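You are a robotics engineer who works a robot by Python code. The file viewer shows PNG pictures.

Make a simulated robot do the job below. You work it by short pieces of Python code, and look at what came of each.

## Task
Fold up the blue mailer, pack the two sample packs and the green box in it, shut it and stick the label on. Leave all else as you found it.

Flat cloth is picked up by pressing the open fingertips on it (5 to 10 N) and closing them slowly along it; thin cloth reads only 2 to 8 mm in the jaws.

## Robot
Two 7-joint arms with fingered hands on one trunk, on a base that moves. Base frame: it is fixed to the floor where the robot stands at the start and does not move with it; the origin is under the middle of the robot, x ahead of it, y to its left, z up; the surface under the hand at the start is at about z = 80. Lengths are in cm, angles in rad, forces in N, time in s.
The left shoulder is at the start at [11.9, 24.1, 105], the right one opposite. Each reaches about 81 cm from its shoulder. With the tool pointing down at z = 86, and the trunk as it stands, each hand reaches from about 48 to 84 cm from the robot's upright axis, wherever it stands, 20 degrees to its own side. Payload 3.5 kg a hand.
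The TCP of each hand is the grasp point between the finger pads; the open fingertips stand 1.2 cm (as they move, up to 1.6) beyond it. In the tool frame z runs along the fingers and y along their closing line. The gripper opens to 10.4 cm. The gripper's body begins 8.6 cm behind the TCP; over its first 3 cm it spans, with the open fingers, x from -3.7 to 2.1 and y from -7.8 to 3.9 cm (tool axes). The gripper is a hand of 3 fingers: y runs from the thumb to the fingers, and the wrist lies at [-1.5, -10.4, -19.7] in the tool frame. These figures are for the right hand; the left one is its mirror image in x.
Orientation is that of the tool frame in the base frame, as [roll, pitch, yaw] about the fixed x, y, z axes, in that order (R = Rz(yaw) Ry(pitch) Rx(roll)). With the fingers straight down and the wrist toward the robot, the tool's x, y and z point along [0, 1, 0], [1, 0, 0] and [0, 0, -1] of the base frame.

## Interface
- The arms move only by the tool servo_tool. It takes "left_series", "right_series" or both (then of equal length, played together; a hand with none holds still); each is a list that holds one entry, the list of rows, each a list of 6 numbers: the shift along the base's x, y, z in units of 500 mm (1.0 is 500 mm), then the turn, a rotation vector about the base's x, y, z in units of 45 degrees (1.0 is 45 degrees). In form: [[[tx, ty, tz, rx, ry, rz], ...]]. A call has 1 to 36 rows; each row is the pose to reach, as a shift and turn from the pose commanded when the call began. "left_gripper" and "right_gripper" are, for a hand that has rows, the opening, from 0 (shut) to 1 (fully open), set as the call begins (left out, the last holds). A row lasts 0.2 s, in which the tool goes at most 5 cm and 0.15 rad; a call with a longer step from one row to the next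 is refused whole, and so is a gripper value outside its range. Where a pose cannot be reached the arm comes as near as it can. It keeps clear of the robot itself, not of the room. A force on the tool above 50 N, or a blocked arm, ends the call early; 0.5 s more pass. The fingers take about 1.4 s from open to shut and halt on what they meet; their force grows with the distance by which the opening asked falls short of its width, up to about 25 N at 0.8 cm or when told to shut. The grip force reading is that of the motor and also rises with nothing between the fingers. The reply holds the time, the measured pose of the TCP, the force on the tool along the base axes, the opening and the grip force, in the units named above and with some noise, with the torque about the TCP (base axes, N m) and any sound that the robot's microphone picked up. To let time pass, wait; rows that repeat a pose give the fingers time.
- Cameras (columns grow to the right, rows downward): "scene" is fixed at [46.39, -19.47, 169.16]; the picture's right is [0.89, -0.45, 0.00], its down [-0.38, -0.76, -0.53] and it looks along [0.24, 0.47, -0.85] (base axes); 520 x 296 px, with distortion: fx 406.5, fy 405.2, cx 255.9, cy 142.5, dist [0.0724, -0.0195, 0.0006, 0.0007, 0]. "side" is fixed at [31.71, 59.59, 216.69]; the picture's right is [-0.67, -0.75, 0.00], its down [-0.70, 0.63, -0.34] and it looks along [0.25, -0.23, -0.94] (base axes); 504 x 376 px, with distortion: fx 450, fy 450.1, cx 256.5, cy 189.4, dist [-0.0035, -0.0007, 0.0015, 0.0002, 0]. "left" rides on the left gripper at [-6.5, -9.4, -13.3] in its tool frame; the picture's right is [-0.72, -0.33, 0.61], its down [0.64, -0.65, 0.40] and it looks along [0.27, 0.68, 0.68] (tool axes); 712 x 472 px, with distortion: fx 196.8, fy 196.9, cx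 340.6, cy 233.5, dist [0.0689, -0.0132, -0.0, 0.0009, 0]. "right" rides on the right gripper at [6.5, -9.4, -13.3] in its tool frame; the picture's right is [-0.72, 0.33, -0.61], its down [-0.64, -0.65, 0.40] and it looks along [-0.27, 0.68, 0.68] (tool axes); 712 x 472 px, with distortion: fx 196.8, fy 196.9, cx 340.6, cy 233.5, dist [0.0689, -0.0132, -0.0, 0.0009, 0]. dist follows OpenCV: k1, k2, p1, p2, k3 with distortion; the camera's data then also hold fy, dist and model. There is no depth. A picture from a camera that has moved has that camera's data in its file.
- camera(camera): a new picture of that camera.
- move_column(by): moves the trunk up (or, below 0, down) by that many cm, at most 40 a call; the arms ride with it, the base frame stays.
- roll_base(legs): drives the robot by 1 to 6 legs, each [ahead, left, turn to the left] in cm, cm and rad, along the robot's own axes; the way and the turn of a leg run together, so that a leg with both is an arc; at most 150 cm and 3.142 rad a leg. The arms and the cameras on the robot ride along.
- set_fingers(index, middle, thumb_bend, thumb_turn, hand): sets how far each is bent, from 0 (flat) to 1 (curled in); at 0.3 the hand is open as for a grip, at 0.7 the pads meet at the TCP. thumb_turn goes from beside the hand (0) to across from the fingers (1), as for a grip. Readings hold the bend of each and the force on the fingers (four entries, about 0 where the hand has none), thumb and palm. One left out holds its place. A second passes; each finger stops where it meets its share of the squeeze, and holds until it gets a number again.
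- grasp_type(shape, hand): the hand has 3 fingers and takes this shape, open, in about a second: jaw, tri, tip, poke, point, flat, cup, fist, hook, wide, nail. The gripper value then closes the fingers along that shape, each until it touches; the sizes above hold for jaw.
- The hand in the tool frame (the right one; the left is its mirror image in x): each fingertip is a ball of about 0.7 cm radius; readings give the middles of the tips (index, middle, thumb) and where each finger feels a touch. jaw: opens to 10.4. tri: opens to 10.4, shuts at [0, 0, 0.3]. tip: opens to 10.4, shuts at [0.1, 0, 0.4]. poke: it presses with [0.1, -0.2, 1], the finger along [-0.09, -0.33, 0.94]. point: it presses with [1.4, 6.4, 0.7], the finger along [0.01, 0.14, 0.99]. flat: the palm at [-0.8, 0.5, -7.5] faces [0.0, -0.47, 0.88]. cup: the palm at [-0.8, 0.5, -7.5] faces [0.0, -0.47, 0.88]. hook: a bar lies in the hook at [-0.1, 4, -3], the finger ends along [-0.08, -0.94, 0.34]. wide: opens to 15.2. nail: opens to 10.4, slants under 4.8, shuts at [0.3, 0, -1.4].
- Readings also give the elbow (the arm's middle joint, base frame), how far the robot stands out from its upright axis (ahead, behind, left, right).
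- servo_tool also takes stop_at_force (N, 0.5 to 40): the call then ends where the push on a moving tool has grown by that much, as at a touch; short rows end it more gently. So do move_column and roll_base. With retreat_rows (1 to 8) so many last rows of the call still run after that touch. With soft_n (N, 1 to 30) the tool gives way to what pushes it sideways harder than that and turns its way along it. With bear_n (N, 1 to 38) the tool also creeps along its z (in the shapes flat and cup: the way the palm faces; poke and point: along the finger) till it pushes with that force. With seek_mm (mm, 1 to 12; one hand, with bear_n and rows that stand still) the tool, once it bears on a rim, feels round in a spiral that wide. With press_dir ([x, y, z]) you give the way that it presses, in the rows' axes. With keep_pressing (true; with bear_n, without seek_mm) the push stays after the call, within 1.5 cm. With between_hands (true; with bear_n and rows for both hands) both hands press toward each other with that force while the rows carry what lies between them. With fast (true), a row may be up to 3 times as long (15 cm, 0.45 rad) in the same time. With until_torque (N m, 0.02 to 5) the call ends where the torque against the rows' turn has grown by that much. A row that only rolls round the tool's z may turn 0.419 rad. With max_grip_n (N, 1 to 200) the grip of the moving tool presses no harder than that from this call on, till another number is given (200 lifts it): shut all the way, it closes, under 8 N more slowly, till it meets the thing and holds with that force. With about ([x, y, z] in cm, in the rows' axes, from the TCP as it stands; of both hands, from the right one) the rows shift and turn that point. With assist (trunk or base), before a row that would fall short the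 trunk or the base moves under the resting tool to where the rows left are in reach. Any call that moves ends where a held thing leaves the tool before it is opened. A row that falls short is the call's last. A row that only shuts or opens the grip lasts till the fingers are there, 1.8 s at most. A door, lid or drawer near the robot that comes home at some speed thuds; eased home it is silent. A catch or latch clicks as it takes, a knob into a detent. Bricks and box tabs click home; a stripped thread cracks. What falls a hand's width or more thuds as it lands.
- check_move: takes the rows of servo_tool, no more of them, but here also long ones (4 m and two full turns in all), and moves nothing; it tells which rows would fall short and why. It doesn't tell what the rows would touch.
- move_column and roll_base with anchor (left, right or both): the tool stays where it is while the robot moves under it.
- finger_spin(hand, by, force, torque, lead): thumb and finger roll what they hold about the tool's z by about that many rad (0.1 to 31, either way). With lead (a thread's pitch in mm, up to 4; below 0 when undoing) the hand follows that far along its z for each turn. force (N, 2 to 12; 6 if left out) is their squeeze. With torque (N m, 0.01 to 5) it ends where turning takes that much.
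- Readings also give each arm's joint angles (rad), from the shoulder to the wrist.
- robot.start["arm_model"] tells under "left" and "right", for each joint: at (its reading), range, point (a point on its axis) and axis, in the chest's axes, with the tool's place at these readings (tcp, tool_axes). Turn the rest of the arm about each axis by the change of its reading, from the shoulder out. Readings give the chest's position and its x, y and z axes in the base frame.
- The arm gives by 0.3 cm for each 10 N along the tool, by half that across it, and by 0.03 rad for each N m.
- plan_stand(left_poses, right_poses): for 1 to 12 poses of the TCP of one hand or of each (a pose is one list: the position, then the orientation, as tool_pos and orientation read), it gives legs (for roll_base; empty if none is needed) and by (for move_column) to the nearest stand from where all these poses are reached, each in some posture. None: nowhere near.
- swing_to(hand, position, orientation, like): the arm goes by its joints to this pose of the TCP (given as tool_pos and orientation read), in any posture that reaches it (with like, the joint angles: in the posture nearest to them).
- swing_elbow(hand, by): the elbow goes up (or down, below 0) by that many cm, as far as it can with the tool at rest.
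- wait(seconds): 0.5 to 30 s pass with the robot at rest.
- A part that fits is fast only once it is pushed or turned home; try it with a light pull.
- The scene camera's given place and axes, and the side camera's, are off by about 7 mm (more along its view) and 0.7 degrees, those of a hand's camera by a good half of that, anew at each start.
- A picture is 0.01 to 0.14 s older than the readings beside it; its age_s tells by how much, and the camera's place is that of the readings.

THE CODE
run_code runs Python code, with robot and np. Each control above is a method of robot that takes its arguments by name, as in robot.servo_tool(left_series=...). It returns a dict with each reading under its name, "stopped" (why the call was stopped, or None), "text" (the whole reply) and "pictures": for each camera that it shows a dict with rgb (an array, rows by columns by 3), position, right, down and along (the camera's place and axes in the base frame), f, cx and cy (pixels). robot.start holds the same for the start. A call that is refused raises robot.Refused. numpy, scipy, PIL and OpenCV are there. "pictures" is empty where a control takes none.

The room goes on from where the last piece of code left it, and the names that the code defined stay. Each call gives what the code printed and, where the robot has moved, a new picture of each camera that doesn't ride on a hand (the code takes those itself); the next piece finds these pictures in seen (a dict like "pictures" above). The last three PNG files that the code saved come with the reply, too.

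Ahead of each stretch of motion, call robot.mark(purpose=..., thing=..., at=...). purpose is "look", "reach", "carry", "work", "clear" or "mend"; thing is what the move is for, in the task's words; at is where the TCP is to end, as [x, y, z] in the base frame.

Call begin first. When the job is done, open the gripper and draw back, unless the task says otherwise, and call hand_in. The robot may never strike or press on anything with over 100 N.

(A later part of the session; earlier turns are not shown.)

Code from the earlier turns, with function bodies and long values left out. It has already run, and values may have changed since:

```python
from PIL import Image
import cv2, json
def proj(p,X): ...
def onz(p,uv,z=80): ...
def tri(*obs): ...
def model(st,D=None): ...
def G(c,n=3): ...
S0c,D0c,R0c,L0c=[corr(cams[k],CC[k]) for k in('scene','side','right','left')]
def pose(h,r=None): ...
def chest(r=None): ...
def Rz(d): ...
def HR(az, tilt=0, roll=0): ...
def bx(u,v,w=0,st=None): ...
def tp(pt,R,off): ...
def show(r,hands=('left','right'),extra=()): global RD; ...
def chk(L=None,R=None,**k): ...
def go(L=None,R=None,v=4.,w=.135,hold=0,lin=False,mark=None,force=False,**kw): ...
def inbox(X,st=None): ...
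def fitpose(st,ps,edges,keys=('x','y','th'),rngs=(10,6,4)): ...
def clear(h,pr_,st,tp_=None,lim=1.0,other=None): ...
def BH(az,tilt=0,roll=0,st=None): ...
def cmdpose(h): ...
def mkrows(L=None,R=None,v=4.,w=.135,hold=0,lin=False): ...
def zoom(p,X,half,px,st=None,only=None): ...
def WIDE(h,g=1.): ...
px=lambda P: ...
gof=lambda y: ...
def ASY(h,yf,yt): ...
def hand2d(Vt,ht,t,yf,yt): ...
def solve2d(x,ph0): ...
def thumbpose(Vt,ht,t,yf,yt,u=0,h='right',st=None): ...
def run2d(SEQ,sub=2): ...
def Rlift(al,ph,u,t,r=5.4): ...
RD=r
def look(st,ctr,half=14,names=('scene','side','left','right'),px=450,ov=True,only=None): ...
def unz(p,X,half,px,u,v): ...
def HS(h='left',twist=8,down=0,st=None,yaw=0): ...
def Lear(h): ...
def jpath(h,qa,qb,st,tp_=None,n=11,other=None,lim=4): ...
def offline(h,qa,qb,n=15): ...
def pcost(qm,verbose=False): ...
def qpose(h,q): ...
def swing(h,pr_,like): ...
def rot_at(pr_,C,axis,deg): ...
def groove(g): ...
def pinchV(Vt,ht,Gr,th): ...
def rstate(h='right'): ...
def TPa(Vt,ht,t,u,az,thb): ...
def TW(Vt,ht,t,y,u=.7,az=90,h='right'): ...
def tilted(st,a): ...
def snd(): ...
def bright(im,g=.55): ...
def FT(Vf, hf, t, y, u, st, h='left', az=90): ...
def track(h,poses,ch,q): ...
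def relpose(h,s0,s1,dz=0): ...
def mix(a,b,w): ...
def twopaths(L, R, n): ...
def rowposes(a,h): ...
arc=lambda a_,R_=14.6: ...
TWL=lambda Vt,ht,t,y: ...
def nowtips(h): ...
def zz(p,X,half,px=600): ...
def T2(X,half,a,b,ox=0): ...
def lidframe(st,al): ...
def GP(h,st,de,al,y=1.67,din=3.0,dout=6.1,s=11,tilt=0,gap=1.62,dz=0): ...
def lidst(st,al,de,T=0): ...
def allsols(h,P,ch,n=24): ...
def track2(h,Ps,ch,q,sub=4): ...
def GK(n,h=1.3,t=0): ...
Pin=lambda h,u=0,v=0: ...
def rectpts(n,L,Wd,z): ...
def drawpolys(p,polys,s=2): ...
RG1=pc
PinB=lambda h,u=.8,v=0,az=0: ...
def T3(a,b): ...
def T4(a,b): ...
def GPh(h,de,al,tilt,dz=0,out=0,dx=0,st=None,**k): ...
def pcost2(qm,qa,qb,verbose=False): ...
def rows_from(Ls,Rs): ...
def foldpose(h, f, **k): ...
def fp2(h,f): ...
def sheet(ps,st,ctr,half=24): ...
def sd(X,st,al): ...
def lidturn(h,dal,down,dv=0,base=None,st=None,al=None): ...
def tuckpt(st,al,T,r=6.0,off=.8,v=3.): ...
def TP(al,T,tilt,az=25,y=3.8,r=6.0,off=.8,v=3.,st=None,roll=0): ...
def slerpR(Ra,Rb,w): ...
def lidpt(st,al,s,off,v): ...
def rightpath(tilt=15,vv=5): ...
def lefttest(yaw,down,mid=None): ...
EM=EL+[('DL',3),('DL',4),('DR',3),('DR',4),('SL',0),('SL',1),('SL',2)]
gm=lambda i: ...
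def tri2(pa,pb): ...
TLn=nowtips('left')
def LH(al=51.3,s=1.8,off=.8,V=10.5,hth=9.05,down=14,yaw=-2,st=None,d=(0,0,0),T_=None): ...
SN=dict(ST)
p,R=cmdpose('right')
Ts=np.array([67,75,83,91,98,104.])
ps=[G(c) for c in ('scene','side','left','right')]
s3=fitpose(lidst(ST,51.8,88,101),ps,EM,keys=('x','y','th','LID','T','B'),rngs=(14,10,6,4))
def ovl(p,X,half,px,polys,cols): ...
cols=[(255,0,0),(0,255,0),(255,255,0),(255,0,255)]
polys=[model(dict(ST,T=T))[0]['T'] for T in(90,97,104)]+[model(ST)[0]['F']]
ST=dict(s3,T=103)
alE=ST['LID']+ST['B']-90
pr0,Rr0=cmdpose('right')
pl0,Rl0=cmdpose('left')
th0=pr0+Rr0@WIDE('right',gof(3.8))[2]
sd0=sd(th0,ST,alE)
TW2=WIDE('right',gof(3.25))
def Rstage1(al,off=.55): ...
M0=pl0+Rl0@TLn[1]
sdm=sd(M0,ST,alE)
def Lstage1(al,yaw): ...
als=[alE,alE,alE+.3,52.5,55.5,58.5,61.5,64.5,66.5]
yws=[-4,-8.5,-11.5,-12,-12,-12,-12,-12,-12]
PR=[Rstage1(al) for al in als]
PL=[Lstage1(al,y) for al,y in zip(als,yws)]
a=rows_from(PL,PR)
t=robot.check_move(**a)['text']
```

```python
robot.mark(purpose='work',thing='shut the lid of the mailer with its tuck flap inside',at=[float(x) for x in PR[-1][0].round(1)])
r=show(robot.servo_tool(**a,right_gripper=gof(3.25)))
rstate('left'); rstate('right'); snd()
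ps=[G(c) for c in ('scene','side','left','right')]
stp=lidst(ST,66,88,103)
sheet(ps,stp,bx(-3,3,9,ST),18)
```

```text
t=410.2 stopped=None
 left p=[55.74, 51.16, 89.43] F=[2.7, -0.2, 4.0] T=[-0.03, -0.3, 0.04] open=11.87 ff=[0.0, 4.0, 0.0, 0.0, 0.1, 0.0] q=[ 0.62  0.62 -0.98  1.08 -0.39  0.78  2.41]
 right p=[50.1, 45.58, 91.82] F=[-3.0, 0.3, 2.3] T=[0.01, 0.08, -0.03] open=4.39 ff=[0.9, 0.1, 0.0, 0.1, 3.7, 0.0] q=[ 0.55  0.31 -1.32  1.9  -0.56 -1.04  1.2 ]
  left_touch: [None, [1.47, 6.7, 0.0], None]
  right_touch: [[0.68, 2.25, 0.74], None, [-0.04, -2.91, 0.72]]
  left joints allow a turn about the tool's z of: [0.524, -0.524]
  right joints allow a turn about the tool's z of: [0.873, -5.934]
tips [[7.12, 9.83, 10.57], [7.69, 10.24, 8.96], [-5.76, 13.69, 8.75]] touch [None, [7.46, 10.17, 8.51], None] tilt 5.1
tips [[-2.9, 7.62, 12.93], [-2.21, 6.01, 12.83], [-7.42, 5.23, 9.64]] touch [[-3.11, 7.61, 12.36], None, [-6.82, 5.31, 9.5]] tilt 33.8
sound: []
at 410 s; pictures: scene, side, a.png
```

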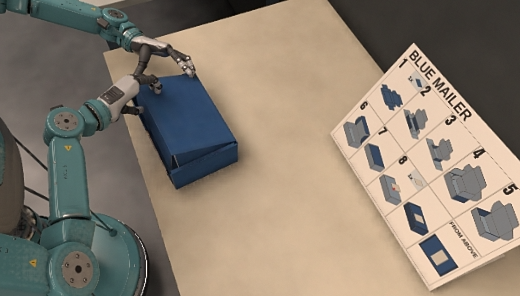

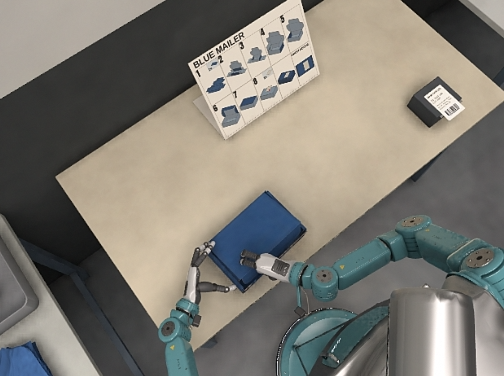

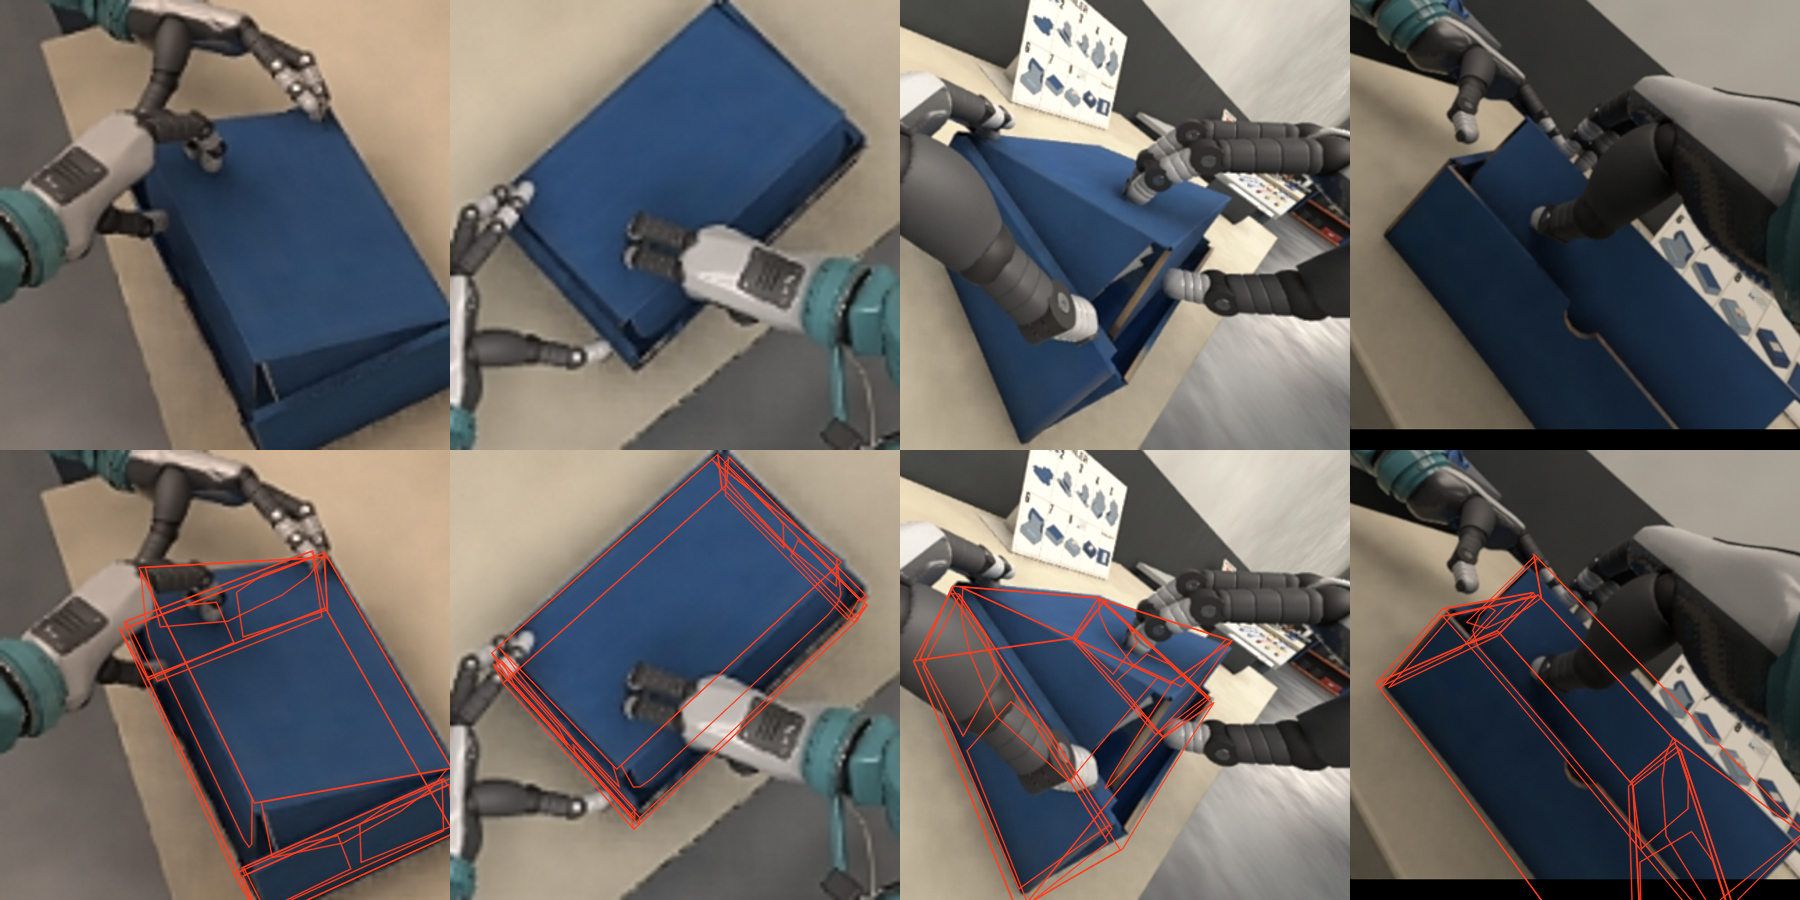

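```python
pr0,Rr0=cmdpose('right'); I0=inbox(pr0+Rr0@TW2[0],ST); print(I0)
TW3=WIDE('right',gof(3.7)); Hh=np.array([8.6,7.95]); r0=np.hypot(*(I0[[0,2]]-Hh)); a0=np.arctan2(I0[2]-Hh[1],Hh[0]-I0[0])
fs=np.linspace(0,1,10)[1:]; PR=[]
for f in fs:
    g=np.interp(f,[0,.25,1],[0,.12,1]); k=np.interp(f,[0,.6,1],[0,.85,1])
    rr=r0-.6*k; aa=a0+(np.arcsin((8.75-Hh[1])/(r0-.6))-a0)*g
    PR.append(tp(bx(Hh[0]-rr*np.cos(aa),I0[1],Hh[1]+rr*np.sin(aa),ST),BH(25-10*k,34-33*k,0,ST),TW3[0]))
    P=PR[-1]; print([inbox(P[0]+P[1]@t,ST).round(1).tolist() for t in TW3],clear('right',P,lidst(dict(ST,z=80.5),69+21*g,88,95),TW3,lim=.8,other=pose('left')))
PR.append(PR[-1])
a=rows_from(None,PR)
t=robot.check_move(**a)['text']; print(t); assert 'short' not in t
```

```text
[-2.29  7.82 13.12]
[[-2.3, 7.8, 12.9], [-1.6, 6.3, 12.9], [-8.1, 4.6, 9.4]] {'F:thumb': 0.6, 'LID:index': -0.0, 'LID:middle': 0.2, 'T:thumb': 0.1}
[[-2.3, 7.8, 12.6], [-1.7, 6.2, 12.6], [-8.5, 4.7, 9.7]] {'LID:index': -0.1, 'LID:middle': 0.2, 'T:thumb': 0.6}
[[-2.4, 7.8, 12.1], [-1.8, 6.2, 12.1], [-8.9, 4.8, 9.9]] {'LID:index': -0.1, 'LID:middle': 0.1}
[[-2.5, 7.8, 11.6], [-2.0, 6.2, 11.6], [-9.2, 4.9, 10.0]] {'LID:index': -0.1, 'LID:middle': 0.1}
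[[-2.6, 7.8, 11.0], [-2.1, 6.2, 11.0], [-9.5, 5.1, 10.1]] {'LID:index': -0.1, 'LID:middle': 0.0}
[[-2.7, 7.8, 10.4], [-2.2, 6.2, 10.4], [-9.7, 5.2, 9.9]] {'LID:index': -0.1, 'LID:middle': 0.0}
[[-2.7, 7.8, 9.9], [-2.3, 6.2, 9.9], [-9.8, 5.2, 9.5]] {'LID:index': -0.1, 'LID:middle': -0.0}
[[-2.8, 7.8, 9.3], [-2.3, 6.2, 9.3], [-9.9, 5.3, 9.1]] {'F:thumb': 0.8, 'LID:index': -0.1, 'LID:middle': -0.0}
[[-2.8, 7.8, 8.8], [-2.4, 6.2, 8.8], [-9.9, 5.3, 8.7]] {'F:thumb': 0.6, 'LID:index': -0.0, 'LID:middle': -0.0}
right 10 rows, max step 0.6 cm 0.095 rad
every row is in reach
right fingertips at the last pose, as now bent (base frame): [[51.3, 47.1, 88.8], [51.7, 45.4, 88.8], [45.6, 44.9, 88.7]]
at 410 s; pictures: scene, side
```

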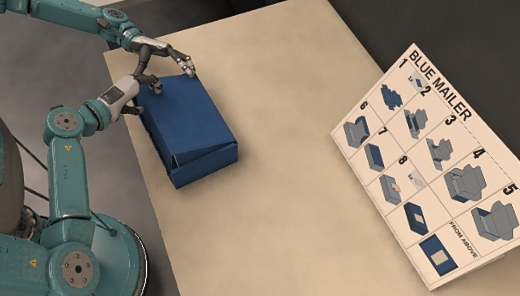

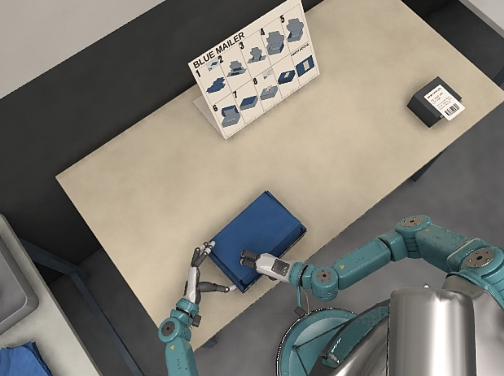

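```python
r=show(robot.servo_tool(**a,right_gripper=gof(3.7)))
rstate('left'); rstate('right'); snd()
ps=[G(c) for c in ('scene','side','left','right')]
stp=lidst(ST,90,88,92)
sheet(ps,stp,bx(-3,3,7,ST),18)
```

```text
t=412.5 stopped=None
 left p=[55.8, 51.25, 89.44] F=[0.4, -0.3, -0.5] T=[0.0, 0.03, -0.03] open=11.86 ff=[0.1, 0.0, 0.0, 0.0, 0.1, 0.1] q=[ 0.62  0.63 -0.99  1.09 -0.4   0.78  2.42]
 right p=[48.91, 45.49, 89.37] F=[0.8, 0.8, 2.8] T=[-0.02, -0.14, 0.03] open=5.93 ff=[0.0, 3.0, 0.0, 0.0, 0.1, 0.1] q=[ 0.69  0.1  -1.18  1.76  0.07 -1.48  0.95]
  right_touch: [None, [-0.81, 3.63, 1.18], None]
  right joints allow a turn about the tool's z of: [0.698, -2.618]
tips [[7.2, 9.93, 10.52], [7.61, 10.3, 8.69], [-5.71, 13.77, 8.82]] touch [] tilt 4.6
tips [[-2.76, 7.56, 9.03], [-2.4, 5.91, 8.9], [-9.76, 5.06, 8.86]] touch [None, [-2.42, 6.22, 8.17], None] tilt 1.3
sound: []
at 413 s; pictures: scene, side, a.png
```

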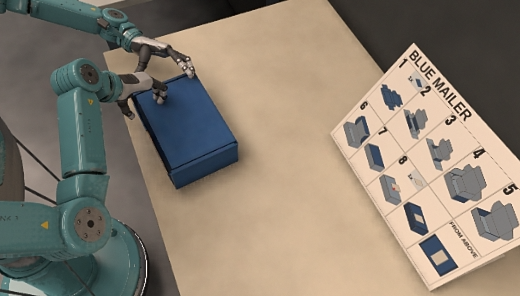

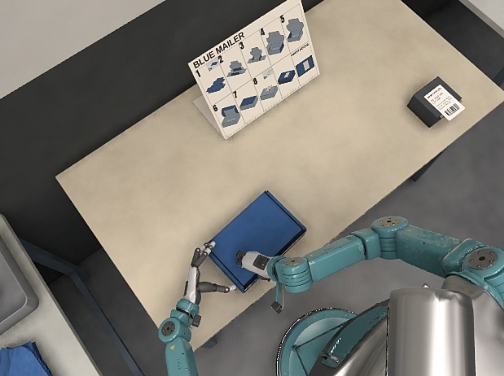

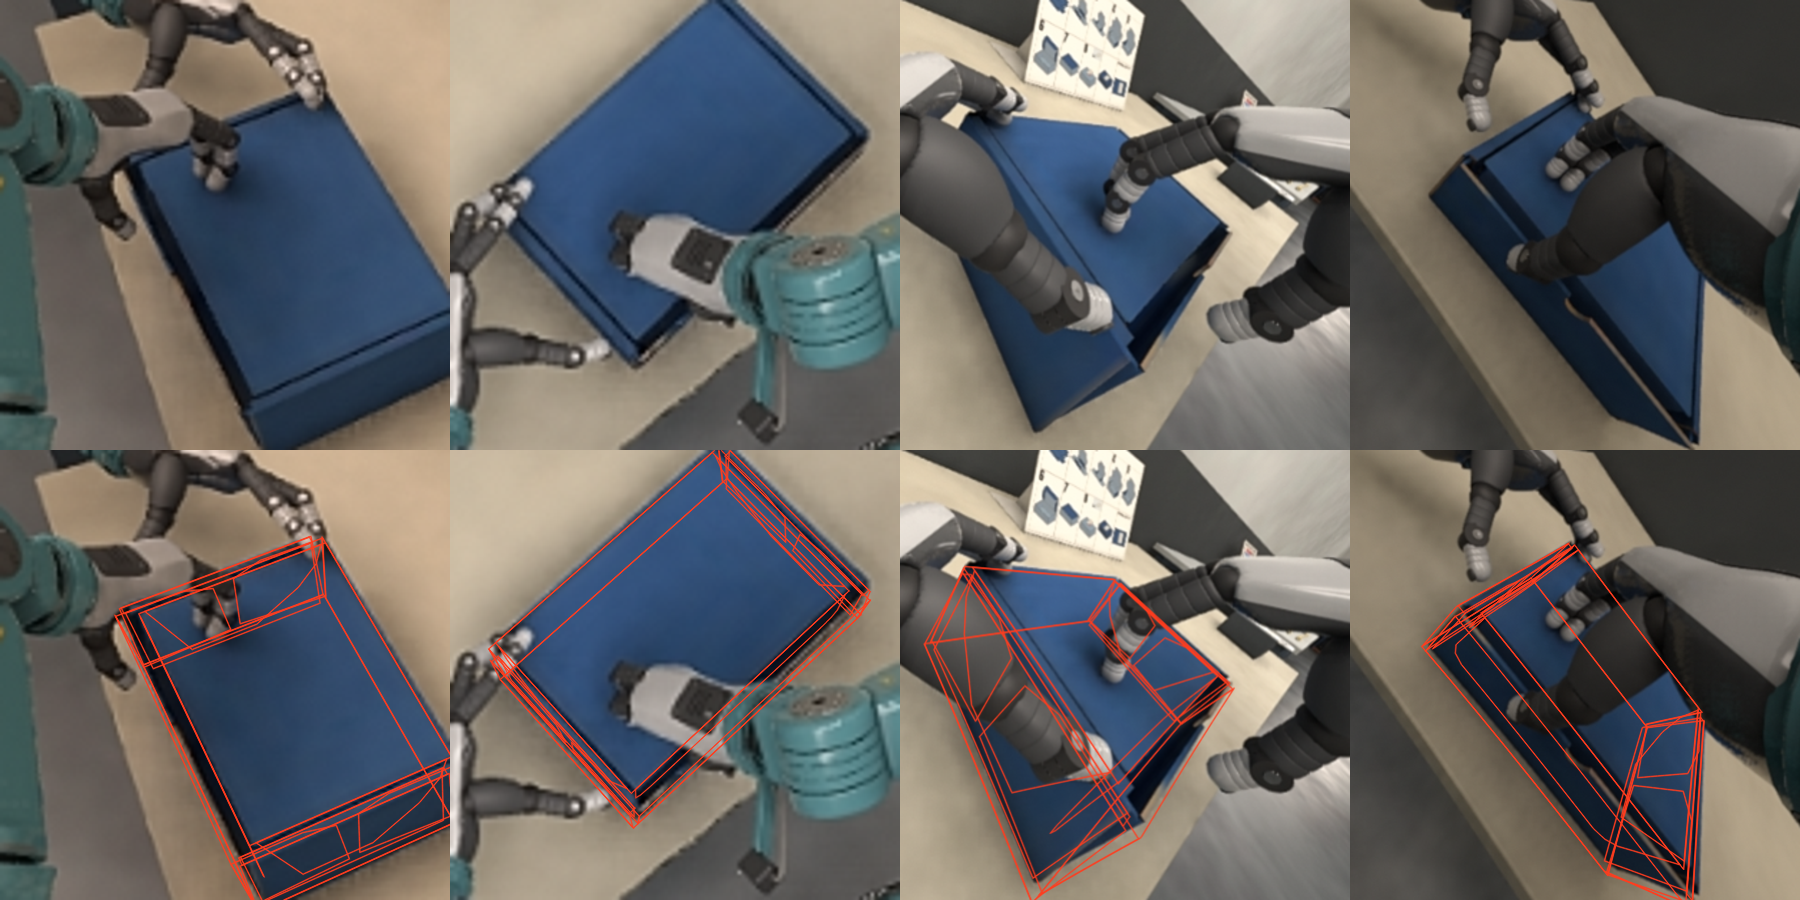

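```python
p,R=cmdpose('right')
a=rows_from(None,[(p-[0,0,d],R) for d in(.2,.4,.6,.8)])
robot.mark(purpose='work',thing='press the lid of the mailer home',at=[float(x) for x in (p-[0,0,.6]).round(1)])
r=show(robot.servo_tool(**a,stop_at_force=6))
rstate('right'); snd()
ps=[G(c) for c in ('scene','side','left','right')]
Image.fromarray(np.hstack([gm(zoom(p,bx(-3,3,7,ST),hf,600)) for p,hf in zip([ps[0],ps[2],ps[3]],(18,14,16))])).save('a.png')
```

```text
right 4 rows, max step 0.2 cm 0.000 rad
t=414.1 stopped=stopped in row 4 (right hand): the force on the tool changed by as much as was asked; the commanded pose now lies on the row's line, as far along as the tool got
 left p=[55.79, 51.2, 89.48] F=[-0.6, -0.1, 0.2] T=[-0.01, 0.03, 0.0] open=11.85 ff=[0.0, 0.0, 0.0, 0.0, 0.0, 0.0] q=[ 0.62  0.62 -0.99  1.09 -0.4   0.78  2.42]
 right p=[48.7, 45.72, 88.87] F=[-0.6, -1.3, 3.6] T=[-0.01, -0.15, -0.06] open=6.00 ff=[2.2, 2.0, 0.0, 0.1, 0.0, 0.1] q=[ 0.68  0.1  -1.19  1.75  0.06 -1.47  0.96]
  right_touch: [[1.04, 3.93, 1.19], [-1.11, 3.61, 1.21], None]
  right joints allow a turn about the tool's z of: [0.698, -2.618]
  stopped in row 4 (right hand): the force on the tool changed by as much as was asked; the commanded pose now lies on the row's line, as far along as the tool got
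tips [[-3.07, 7.85, 8.35], [-2.6, 6.13, 8.42], [-9.96, 5.3, 8.34]] touch [[-2.81, 8.31, 7.68], [-2.56, 6.15, 7.66], None] tilt 1.5
sound: []
at 414 s; pictures: scene, side, a.png
```

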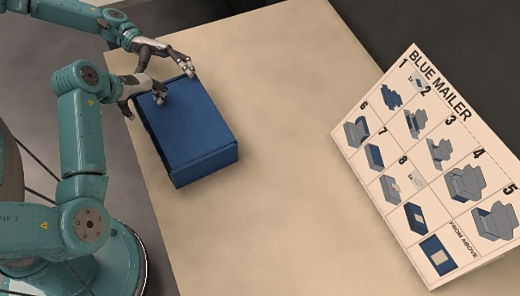

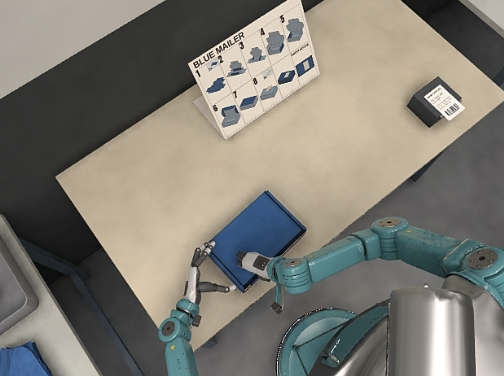

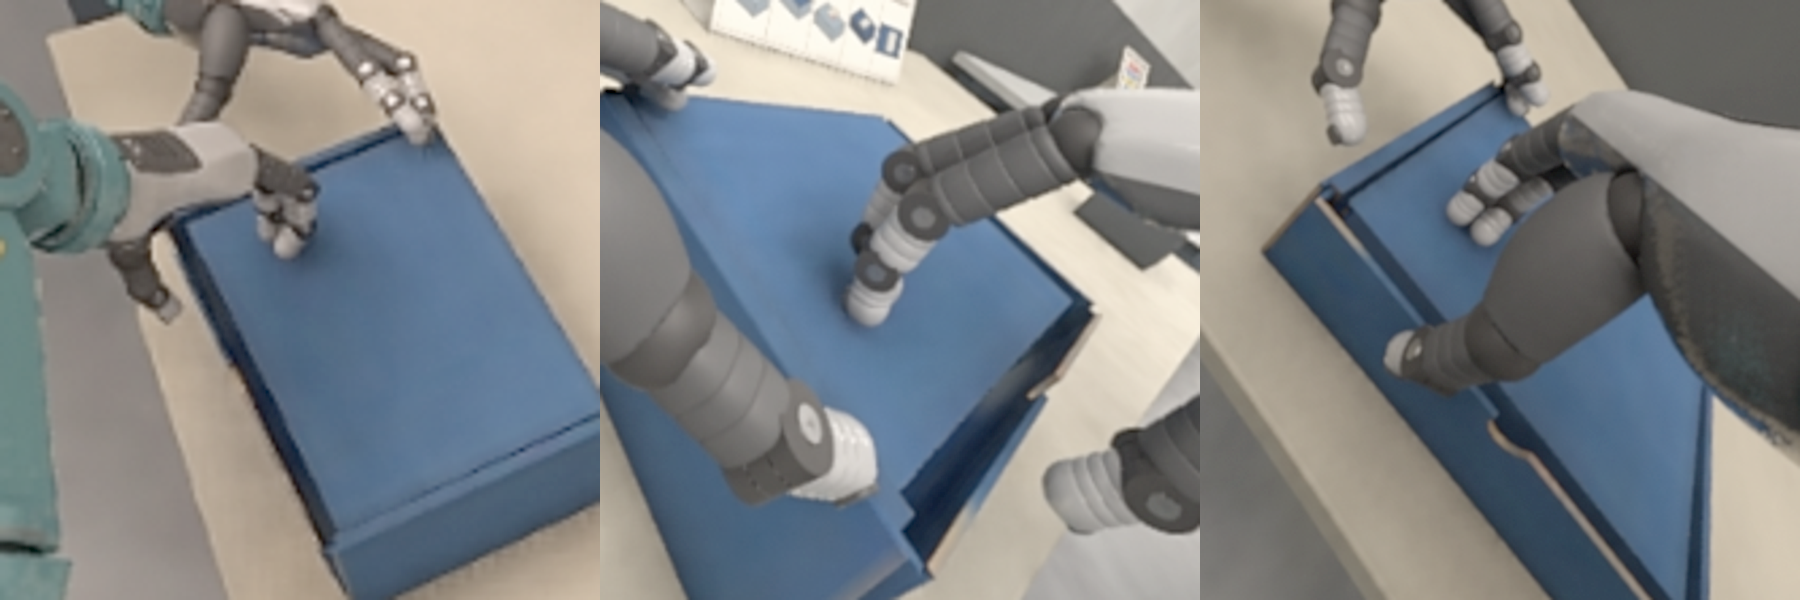

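```python
pS=G('side',8); pC=G('scene',8)
print([k for k in('Dg','D0c','RG1','R0c') if k in globals()],[type(globals()[k]) for k in('Dg','D0c','RG1','R0c') if k in globals()])
im1=zoom(pS,np.array([50,-37,86.]),14,800)
im2=np.array(Image.fromarray(pC['rgb'][150:296,370:520]).resize((822,800),Image.BICUBIC))
ims=[np.hstack([im1,im2[:,:800]])]
row=[]
for k in('RG1','R0c'):
    p=globals()[k]
    print(k,p['position'])
    row.append(zoom(p,np.array([50,-37,86.]),14,800))
ims.append(np.hstack(row))
Image.fromarray(np.vstack(ims)).save('a.png')
```

```text
['Dg', 'D0c', 'RG1', 'R0c'] [<class 'dict'>, <class 'dict'>, <class 'dict'>, <class 'dict'>]
RG1 [ 48.58   4.49 103.62]
R0c [ 30.97  10.11 115.97]
at 414 s; pictures: a.png
```

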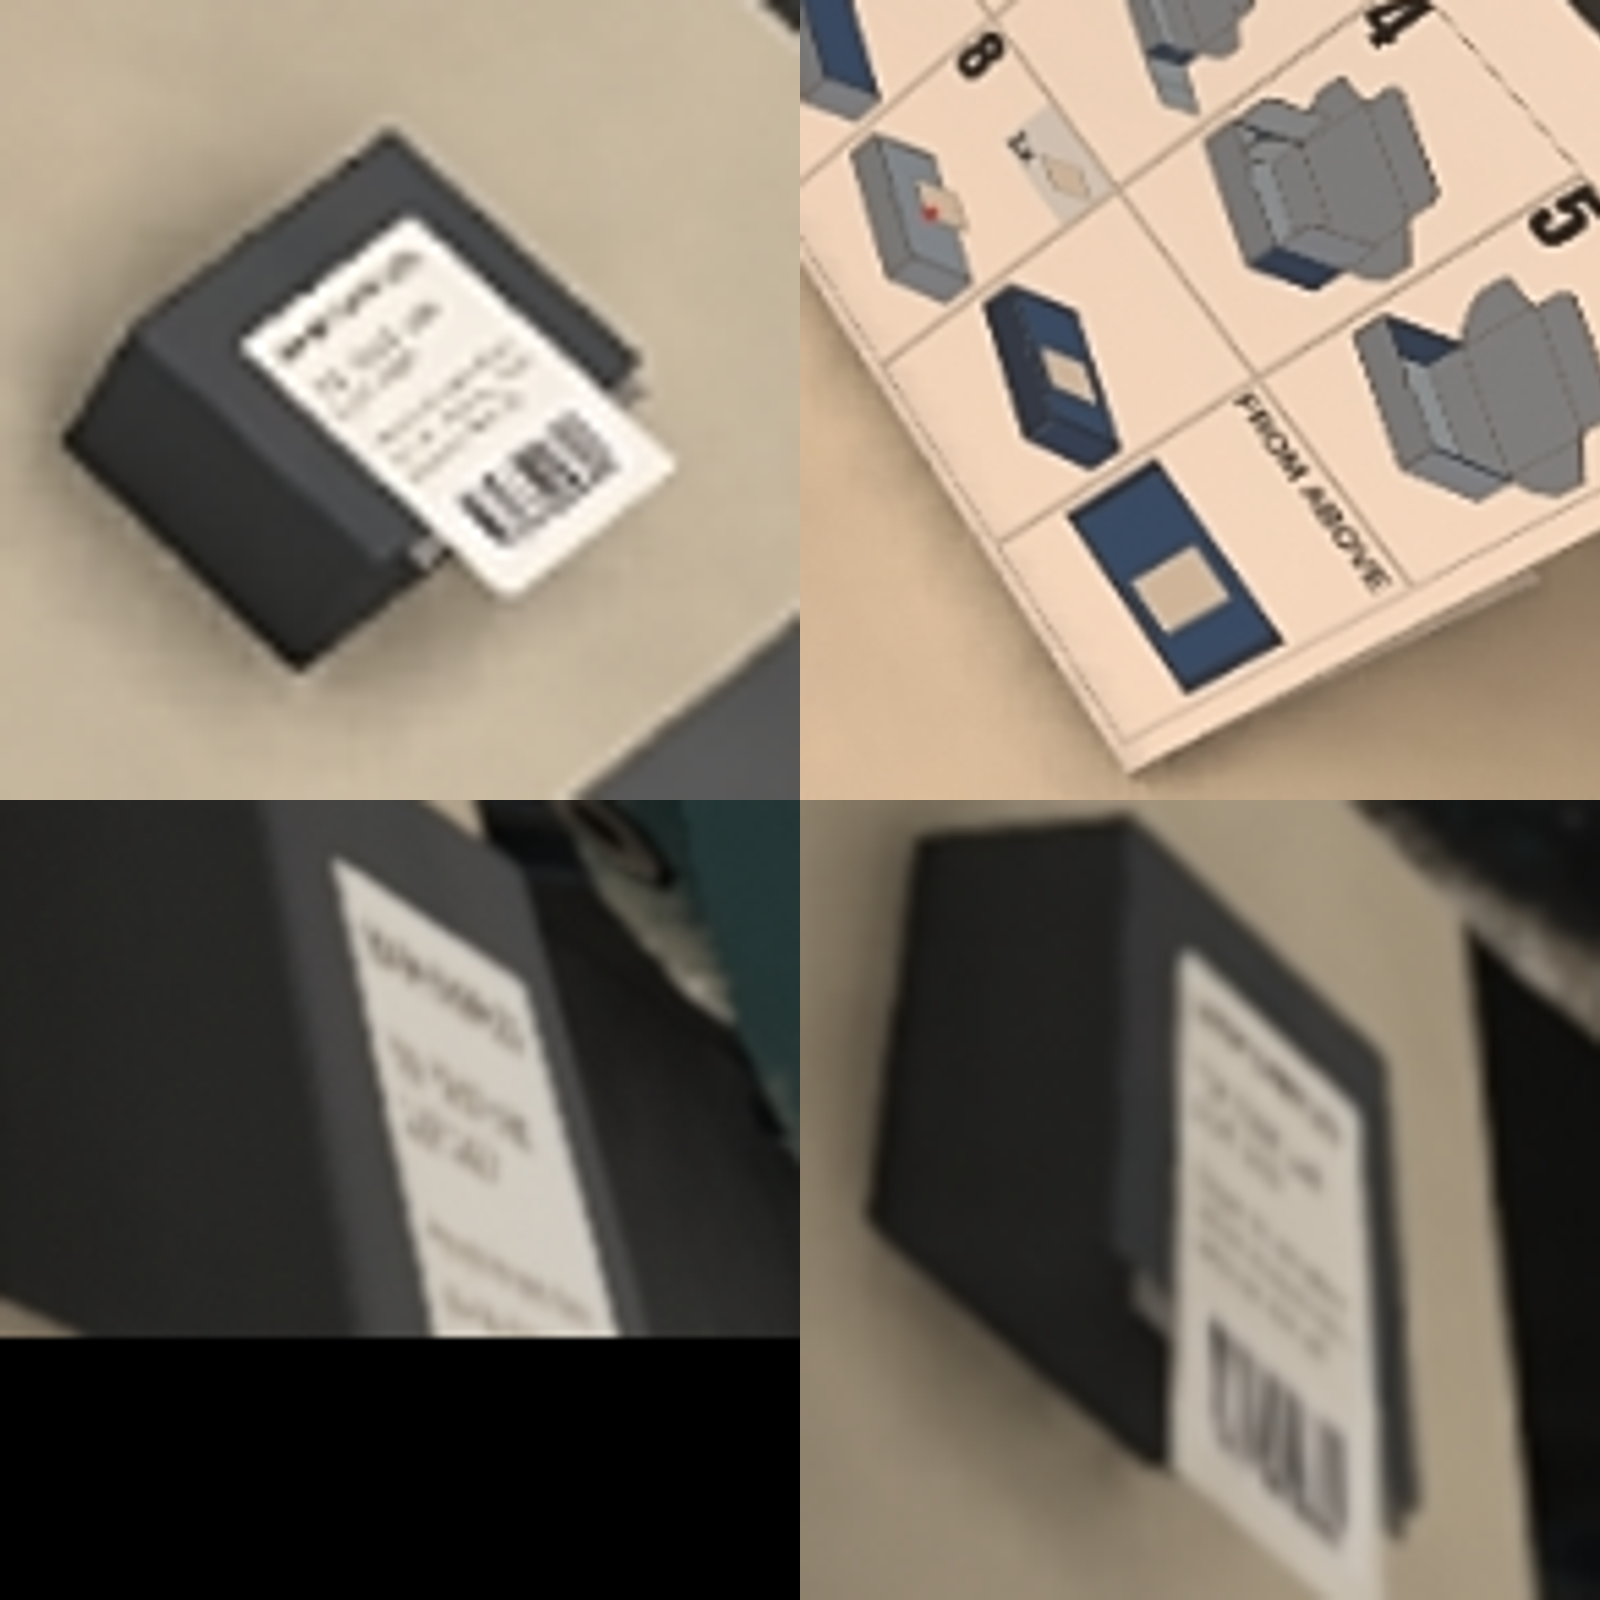

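```python
Xd=np.array([50,-37,86.]); U=lambda p,uv:(p,unz(p,Xd,14,800,*uv))
pts={'lab FL':[(pS,(241,346)),(R0c,(383,148)),(RG1,(333,58))],'lab FR':[(pS,(411,216)),(R0c,(560,310)),(RG1,(524,180))],'lab NL':[(pS,(507,602)),(R0c,(370,668))],
'top FL':[(pS,(135,325)),(R0c,(328,17))],'top FR':[(pS,(390,127)),(R0c,(583,255))],'top NL':[(pS,(385,565)),(R0c,(313,450))],'top NR':[(pS,(643,358)),(R0c,(620,705))],'bot FL':[(pS,(62,438)),(R0c,(120,38))],'bot NL':[(pS,(298,673)),(R0c,(68,418))]}
T3={}
for k,o in pts.items():
    X,e=tri(*[U(*x) for x in o]); T3[k]=X; print(k,X.round(2),np.round(e,2))
zl=np.mean([T3[k][2] for k in('lab FL','lab FR','lab NL')])
LC=np.array([onz(pS,U(pS,uv)[1],zl).ravel() for uv in((241,346),(411,216),(677,465),(507,602))]); print(LC.round(2),np.linalg.norm(LC-np.roll(LC,1,0),axis=1).round(2))
# card, view from above
sc=lambda u,v:(370+(u-800+.5)/5.48-.5,150+(v+.5)/5.48-.5)
bxq=np.array([sc(1155,458),sc(1285,643),sc(1187,695),sc(1067,515)],np.float32)  # back-left, back-right, front-right, front-left
lab=np.array([sc(1194,544),sc(1229,598),sc(1167,635),sc(1131,583)],np.float32)
Hm=cv2.getPerspectiveTransform(bxq,np.array([[8.35,13.05],[8.35,-13.05],[-8.35,-13.05],[-8.35,13.05]],np.float32))
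print(cv2.perspectiveTransform(lab[None],Hm)[0].round(1))
```

```text
lab FL [ 54.81 -33.86  87.52] [0.07 0.05 0.08]
lab FR [ 54.39 -41.37  87.67] [0.1  0.07 0.11]
lab NL [ 43.35 -33.14  87.5 ] [0.02 0.02]
top FL [ 57.54 -32.24  87.06] [0.02 0.02]
top FR [ 56.96 -43.75  87.21] [0.02 0.02]
top NL [ 46.71 -31.46  87.28] [0.01 0.01]
top NR [ 46.2  -42.81  87.63] [0.08 0.08]
bot FL [ 57.61 -32.28  80.04] [0.05 0.05]
bot NL [ 46.76 -31.06  80.63] [0.03 0.03]
[[ 54.73 -33.81  87.56]
 [ 54.31 -41.43  87.56]
 [ 42.98 -40.73  87.56]
 [ 43.36 -33.09  87.56]] [11.4   7.62 11.35  7.65]
[[ 5.7  1.9]
 [ 5.4 -5.6]
 [-5.7 -5.8]
 [-5.8  1.7]]
at 414 s; pictures: none, as the robot has not moved
```

```python
ch=chest(); b0=np.array(RD['robot x, y, heading']); print(b0,ch[0]); qr=np.array(RD['right_joint angles'])
for tilt in(78,65):
  print('tilt',tilt,' rows: ahead, cols: left -45..0')
  for ah in(40,46,52,58):
    o=[]
    for lf in(-48,-42,-36,-24,-14,-8,-2):
        P=(np.array([b0[0]+ah,b0[1]+lf,88.]),HR(-2,tilt))
        a=mkrows(R=[(np.array([b0[0]+46,b0[1]-10,98.]),HR(5,40)),P]); t=robot.check_move(**a)['text'].split('\n')[0]
        tr,Q=track2('right',[pose('right'),(np.array([b0[0]+46,b0[1]-10,98.]),HR(5,40)),P],ch,qr,sub=3)
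        o.append('%s %s'%(tr[-1],'ok' if 'short' not in t else 'BODY' if 'body' in t else 'no'))
    print(ah,o,Q[-1])
```

```text
[ 7.05 39.8  -0.01] [  9.75  39.81 127.37]
tilt 78  rows: ahead, cols: left -45..0
40 ['X2 no', '0.10(j7) ok', '0.27(j7) ok', '0.44(j4) ok', '0.47(j4) ok', '0.50(j4) ok', '0.49(j2) ok'] [ 0.2  0.1 -1.3  1.1 -2.  -1.5  2.2]
46 ['X4 no', '0.05(j7) ok', '0.23(j7) ok', '0.48(j4) ok', '0.52(j4) ok', '0.54(j4) ok', '0.44(j2) ok'] [ 0.3  0.  -1.3  1.  -1.9 -1.4  2.2]
52 ['X7 no', 'X1 no', '0.15(j7) ok', '0.43(j7) ok', '0.57(j4) ok', '0.54(j2) ok', '0.34(j2) ok'] [ 0.5 -0.1 -1.3  0.7 -1.8 -1.4  2.4]
58 ['X13 no', 'X7 no', '0.00(j7) ok', '0.30(j7) ok', '0.43(j7) ok', '0.37(j2) ok', 'X1 no'] [ 0.7 -0.4 -1.4  0.  -1.7 -1.4  2.7]
tilt 65  rows: ahead, cols: left -45..0
40 ['0.04(j7) ok', '0.24(j7) ok', '0.36(j4) ok', '0.39(j4) ok', '0.42(j4) ok', '0.45(j4) ok', '0.48(j4) ok'] [ 0.1  0.2 -1.2  1.4 -1.8 -1.3  1.9]
46 ['0.00(j7) ok', '0.21(j7) ok', '0.40(j7) ok', '0.43(j4) ok', '0.47(j4) ok', '0.50(j4) ok', '0.53(j4) ok'] [ 0.3  0.1 -1.2  1.3 -1.7 -1.2  2. ]
52 ['X2 no', '0.15(j7) ok', '0.35(j7) ok', '0.49(j4) ok', '0.52(j4) ok', '0.55(j4) ok', '0.48(j2) ok'] [ 0.4  0.1 -1.2  1.1 -1.6 -1.2  2.1]
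58 ['X5 no', '0.04(j7) ok', '0.25(j7) ok', '0.54(j4) ok', '0.58(j4) ok', '0.56(j2) ok', '0.39(j2) ok'] [ 0.6 -0.  -1.3  0.8 -1.5 -1.2  2.2]
at 414 s; pictures: scene, side
```

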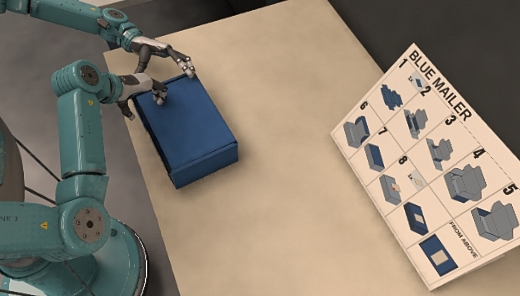

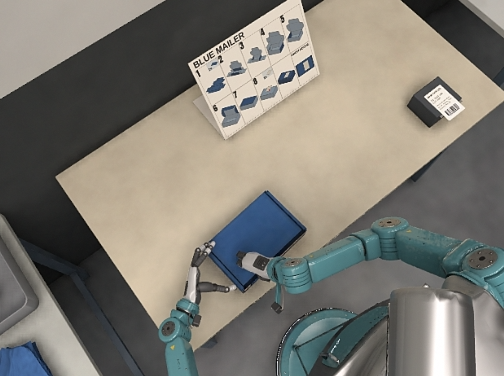

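```python
pr0,Rr0=cmdpose('right'); pl0,Rl0=cmdpose('left')
RideR=(np.array([b0[0]+34.5,b0[1]-35.5,95.]),HR(-3,62)); HovL=(np.array([b0[0]+53,b0[1]+14,99.]),HR(-70,5))
Rw=[(pr0+[0,-.5,3],Rr0),(pr0+[-1,-9,7.5],slerpR(Rr0,RideR[1],.2)),(np.array([44,18,97.]),slerpR(Rr0,RideR[1],.65)),RideR]
Lw=[(pl0+[0,.7,2.5],Rl0),(pl0+[1.5,2.5,7],slerpR(Rl0,HovL[1],.35)),HovL]
a=mkrows(Lw,Rw); stc=lidst(dict(ST,z=80.5),90,88,92)
for A,B in zip(rowposes(a,'left'),rowposes(a,'right')): print(A[0].round(0),B[0].round(0),clear('left',A,stc,WIDE('left',.6),lim=1.5,other=B),clear('right',B,stc,lim=1.5))
chk(L=Lw+[(np.array([b0[0]+54.5,b0[1]+2.5,89.]),HovL[1]),(np.array([b0[0]+46,b0[1]+2.5,89.]),HovL[1])],R=Rw)
```

```text
[56. 52. 91.] [49. 46. 90.] {} {'F:thumb': 1.4, 'LID:index': 1.1, 'LID:middle': 1.2}
[56. 53. 94.] [49. 44. 93.] {} {}
[56. 53. 95.] [48. 41. 95.] {} {}
[57. 53. 95.] [48. 38. 96.] {} {}
[57. 54. 96.] [47. 35. 96.] {} {}
[57. 54. 96.] [47. 32. 97.] {} {}
[58. 54. 97.] [46. 28. 97.] {} {}
[58. 54. 97.] [45. 25. 97.] {} {}
[58. 54. 98.] [45. 22. 97.] {} {}
[59. 54. 98.] [44. 19. 97.] {} {}
[59. 54. 98.] [44. 16. 97.] {} {}
[59. 54. 99.] [43. 12. 97.] {} {}
[60. 54. 99.] [42.  9. 96.] {} {}
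[60. 54. 99.] [42.  6. 95.] {} {}
[60. 54. 99.] [42.  4. 95.] {} {}
21 rows: every row is in reach
left fingertips at the last pose, as now bent (base frame): [[54.8, 35.8, 89.7], [56.4, 36.3, 89.7], [50.7, 48.8, 88.8]]
right fingertips at the last pose, as now bent (base frame): [[43.8, 4.8, 97.8], [43.6, 3.1, 97.9], [40.1, 4.4, 91.4]]
at 414 s; pictures: scene, side
```

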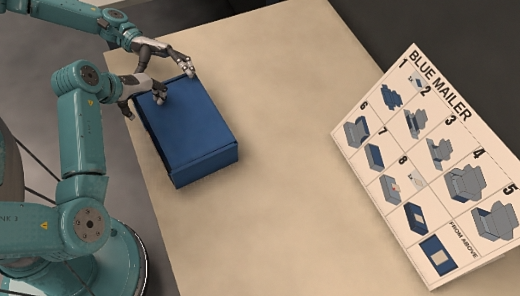

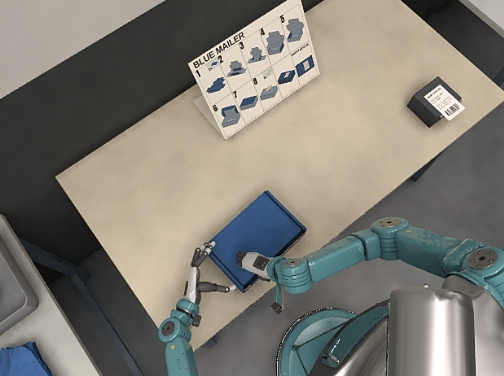

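```python
r=go(L=Lw,R=Rw,mark=('clear','mailer',RideR[0]))
snd()
ps=[G(c,5) for c in ('scene','side','left','right')]
Image.fromarray(np.vstack([np.hstack([gm(zoom(p,bx(0,0,6,ST),hf,800)) for p,hf in zip(ps[i:i+2],(19,19))]) for i in(0,2)])).save('a.png')
```

```text
t=418.3 stopped=None
 left p=[60.16, 53.8, 99.06] F=[-0.1, 0.6, 0.2] T=[-0.01, 0.04, 0.0] open=11.85 ff=[0.0, 0.0, 0.0, 0.0, 0.0, 0.1] q=[ 1.36  0.76 -1.44  1.5  -1.35  0.85  2.49]
 right p=[41.68, 4.48, 94.74] F=[0.4, -0.3, 0.5] T=[0.02, 0.01, 0.0] open=5.93 ff=[0.0, 0.0, 0.1, 0.0, 0.0, 0.0] q=[-0.02  1.28 -1.18  2.04 -1.55 -1.44  2.4 ]
  left joints allow a turn about the tool's z of: [1.396, -0.175]
  right joints allow a turn about the tool's z of: [3.316, -1.92]
sound: []
at 418 s; pictures: scene, side, a.png
```

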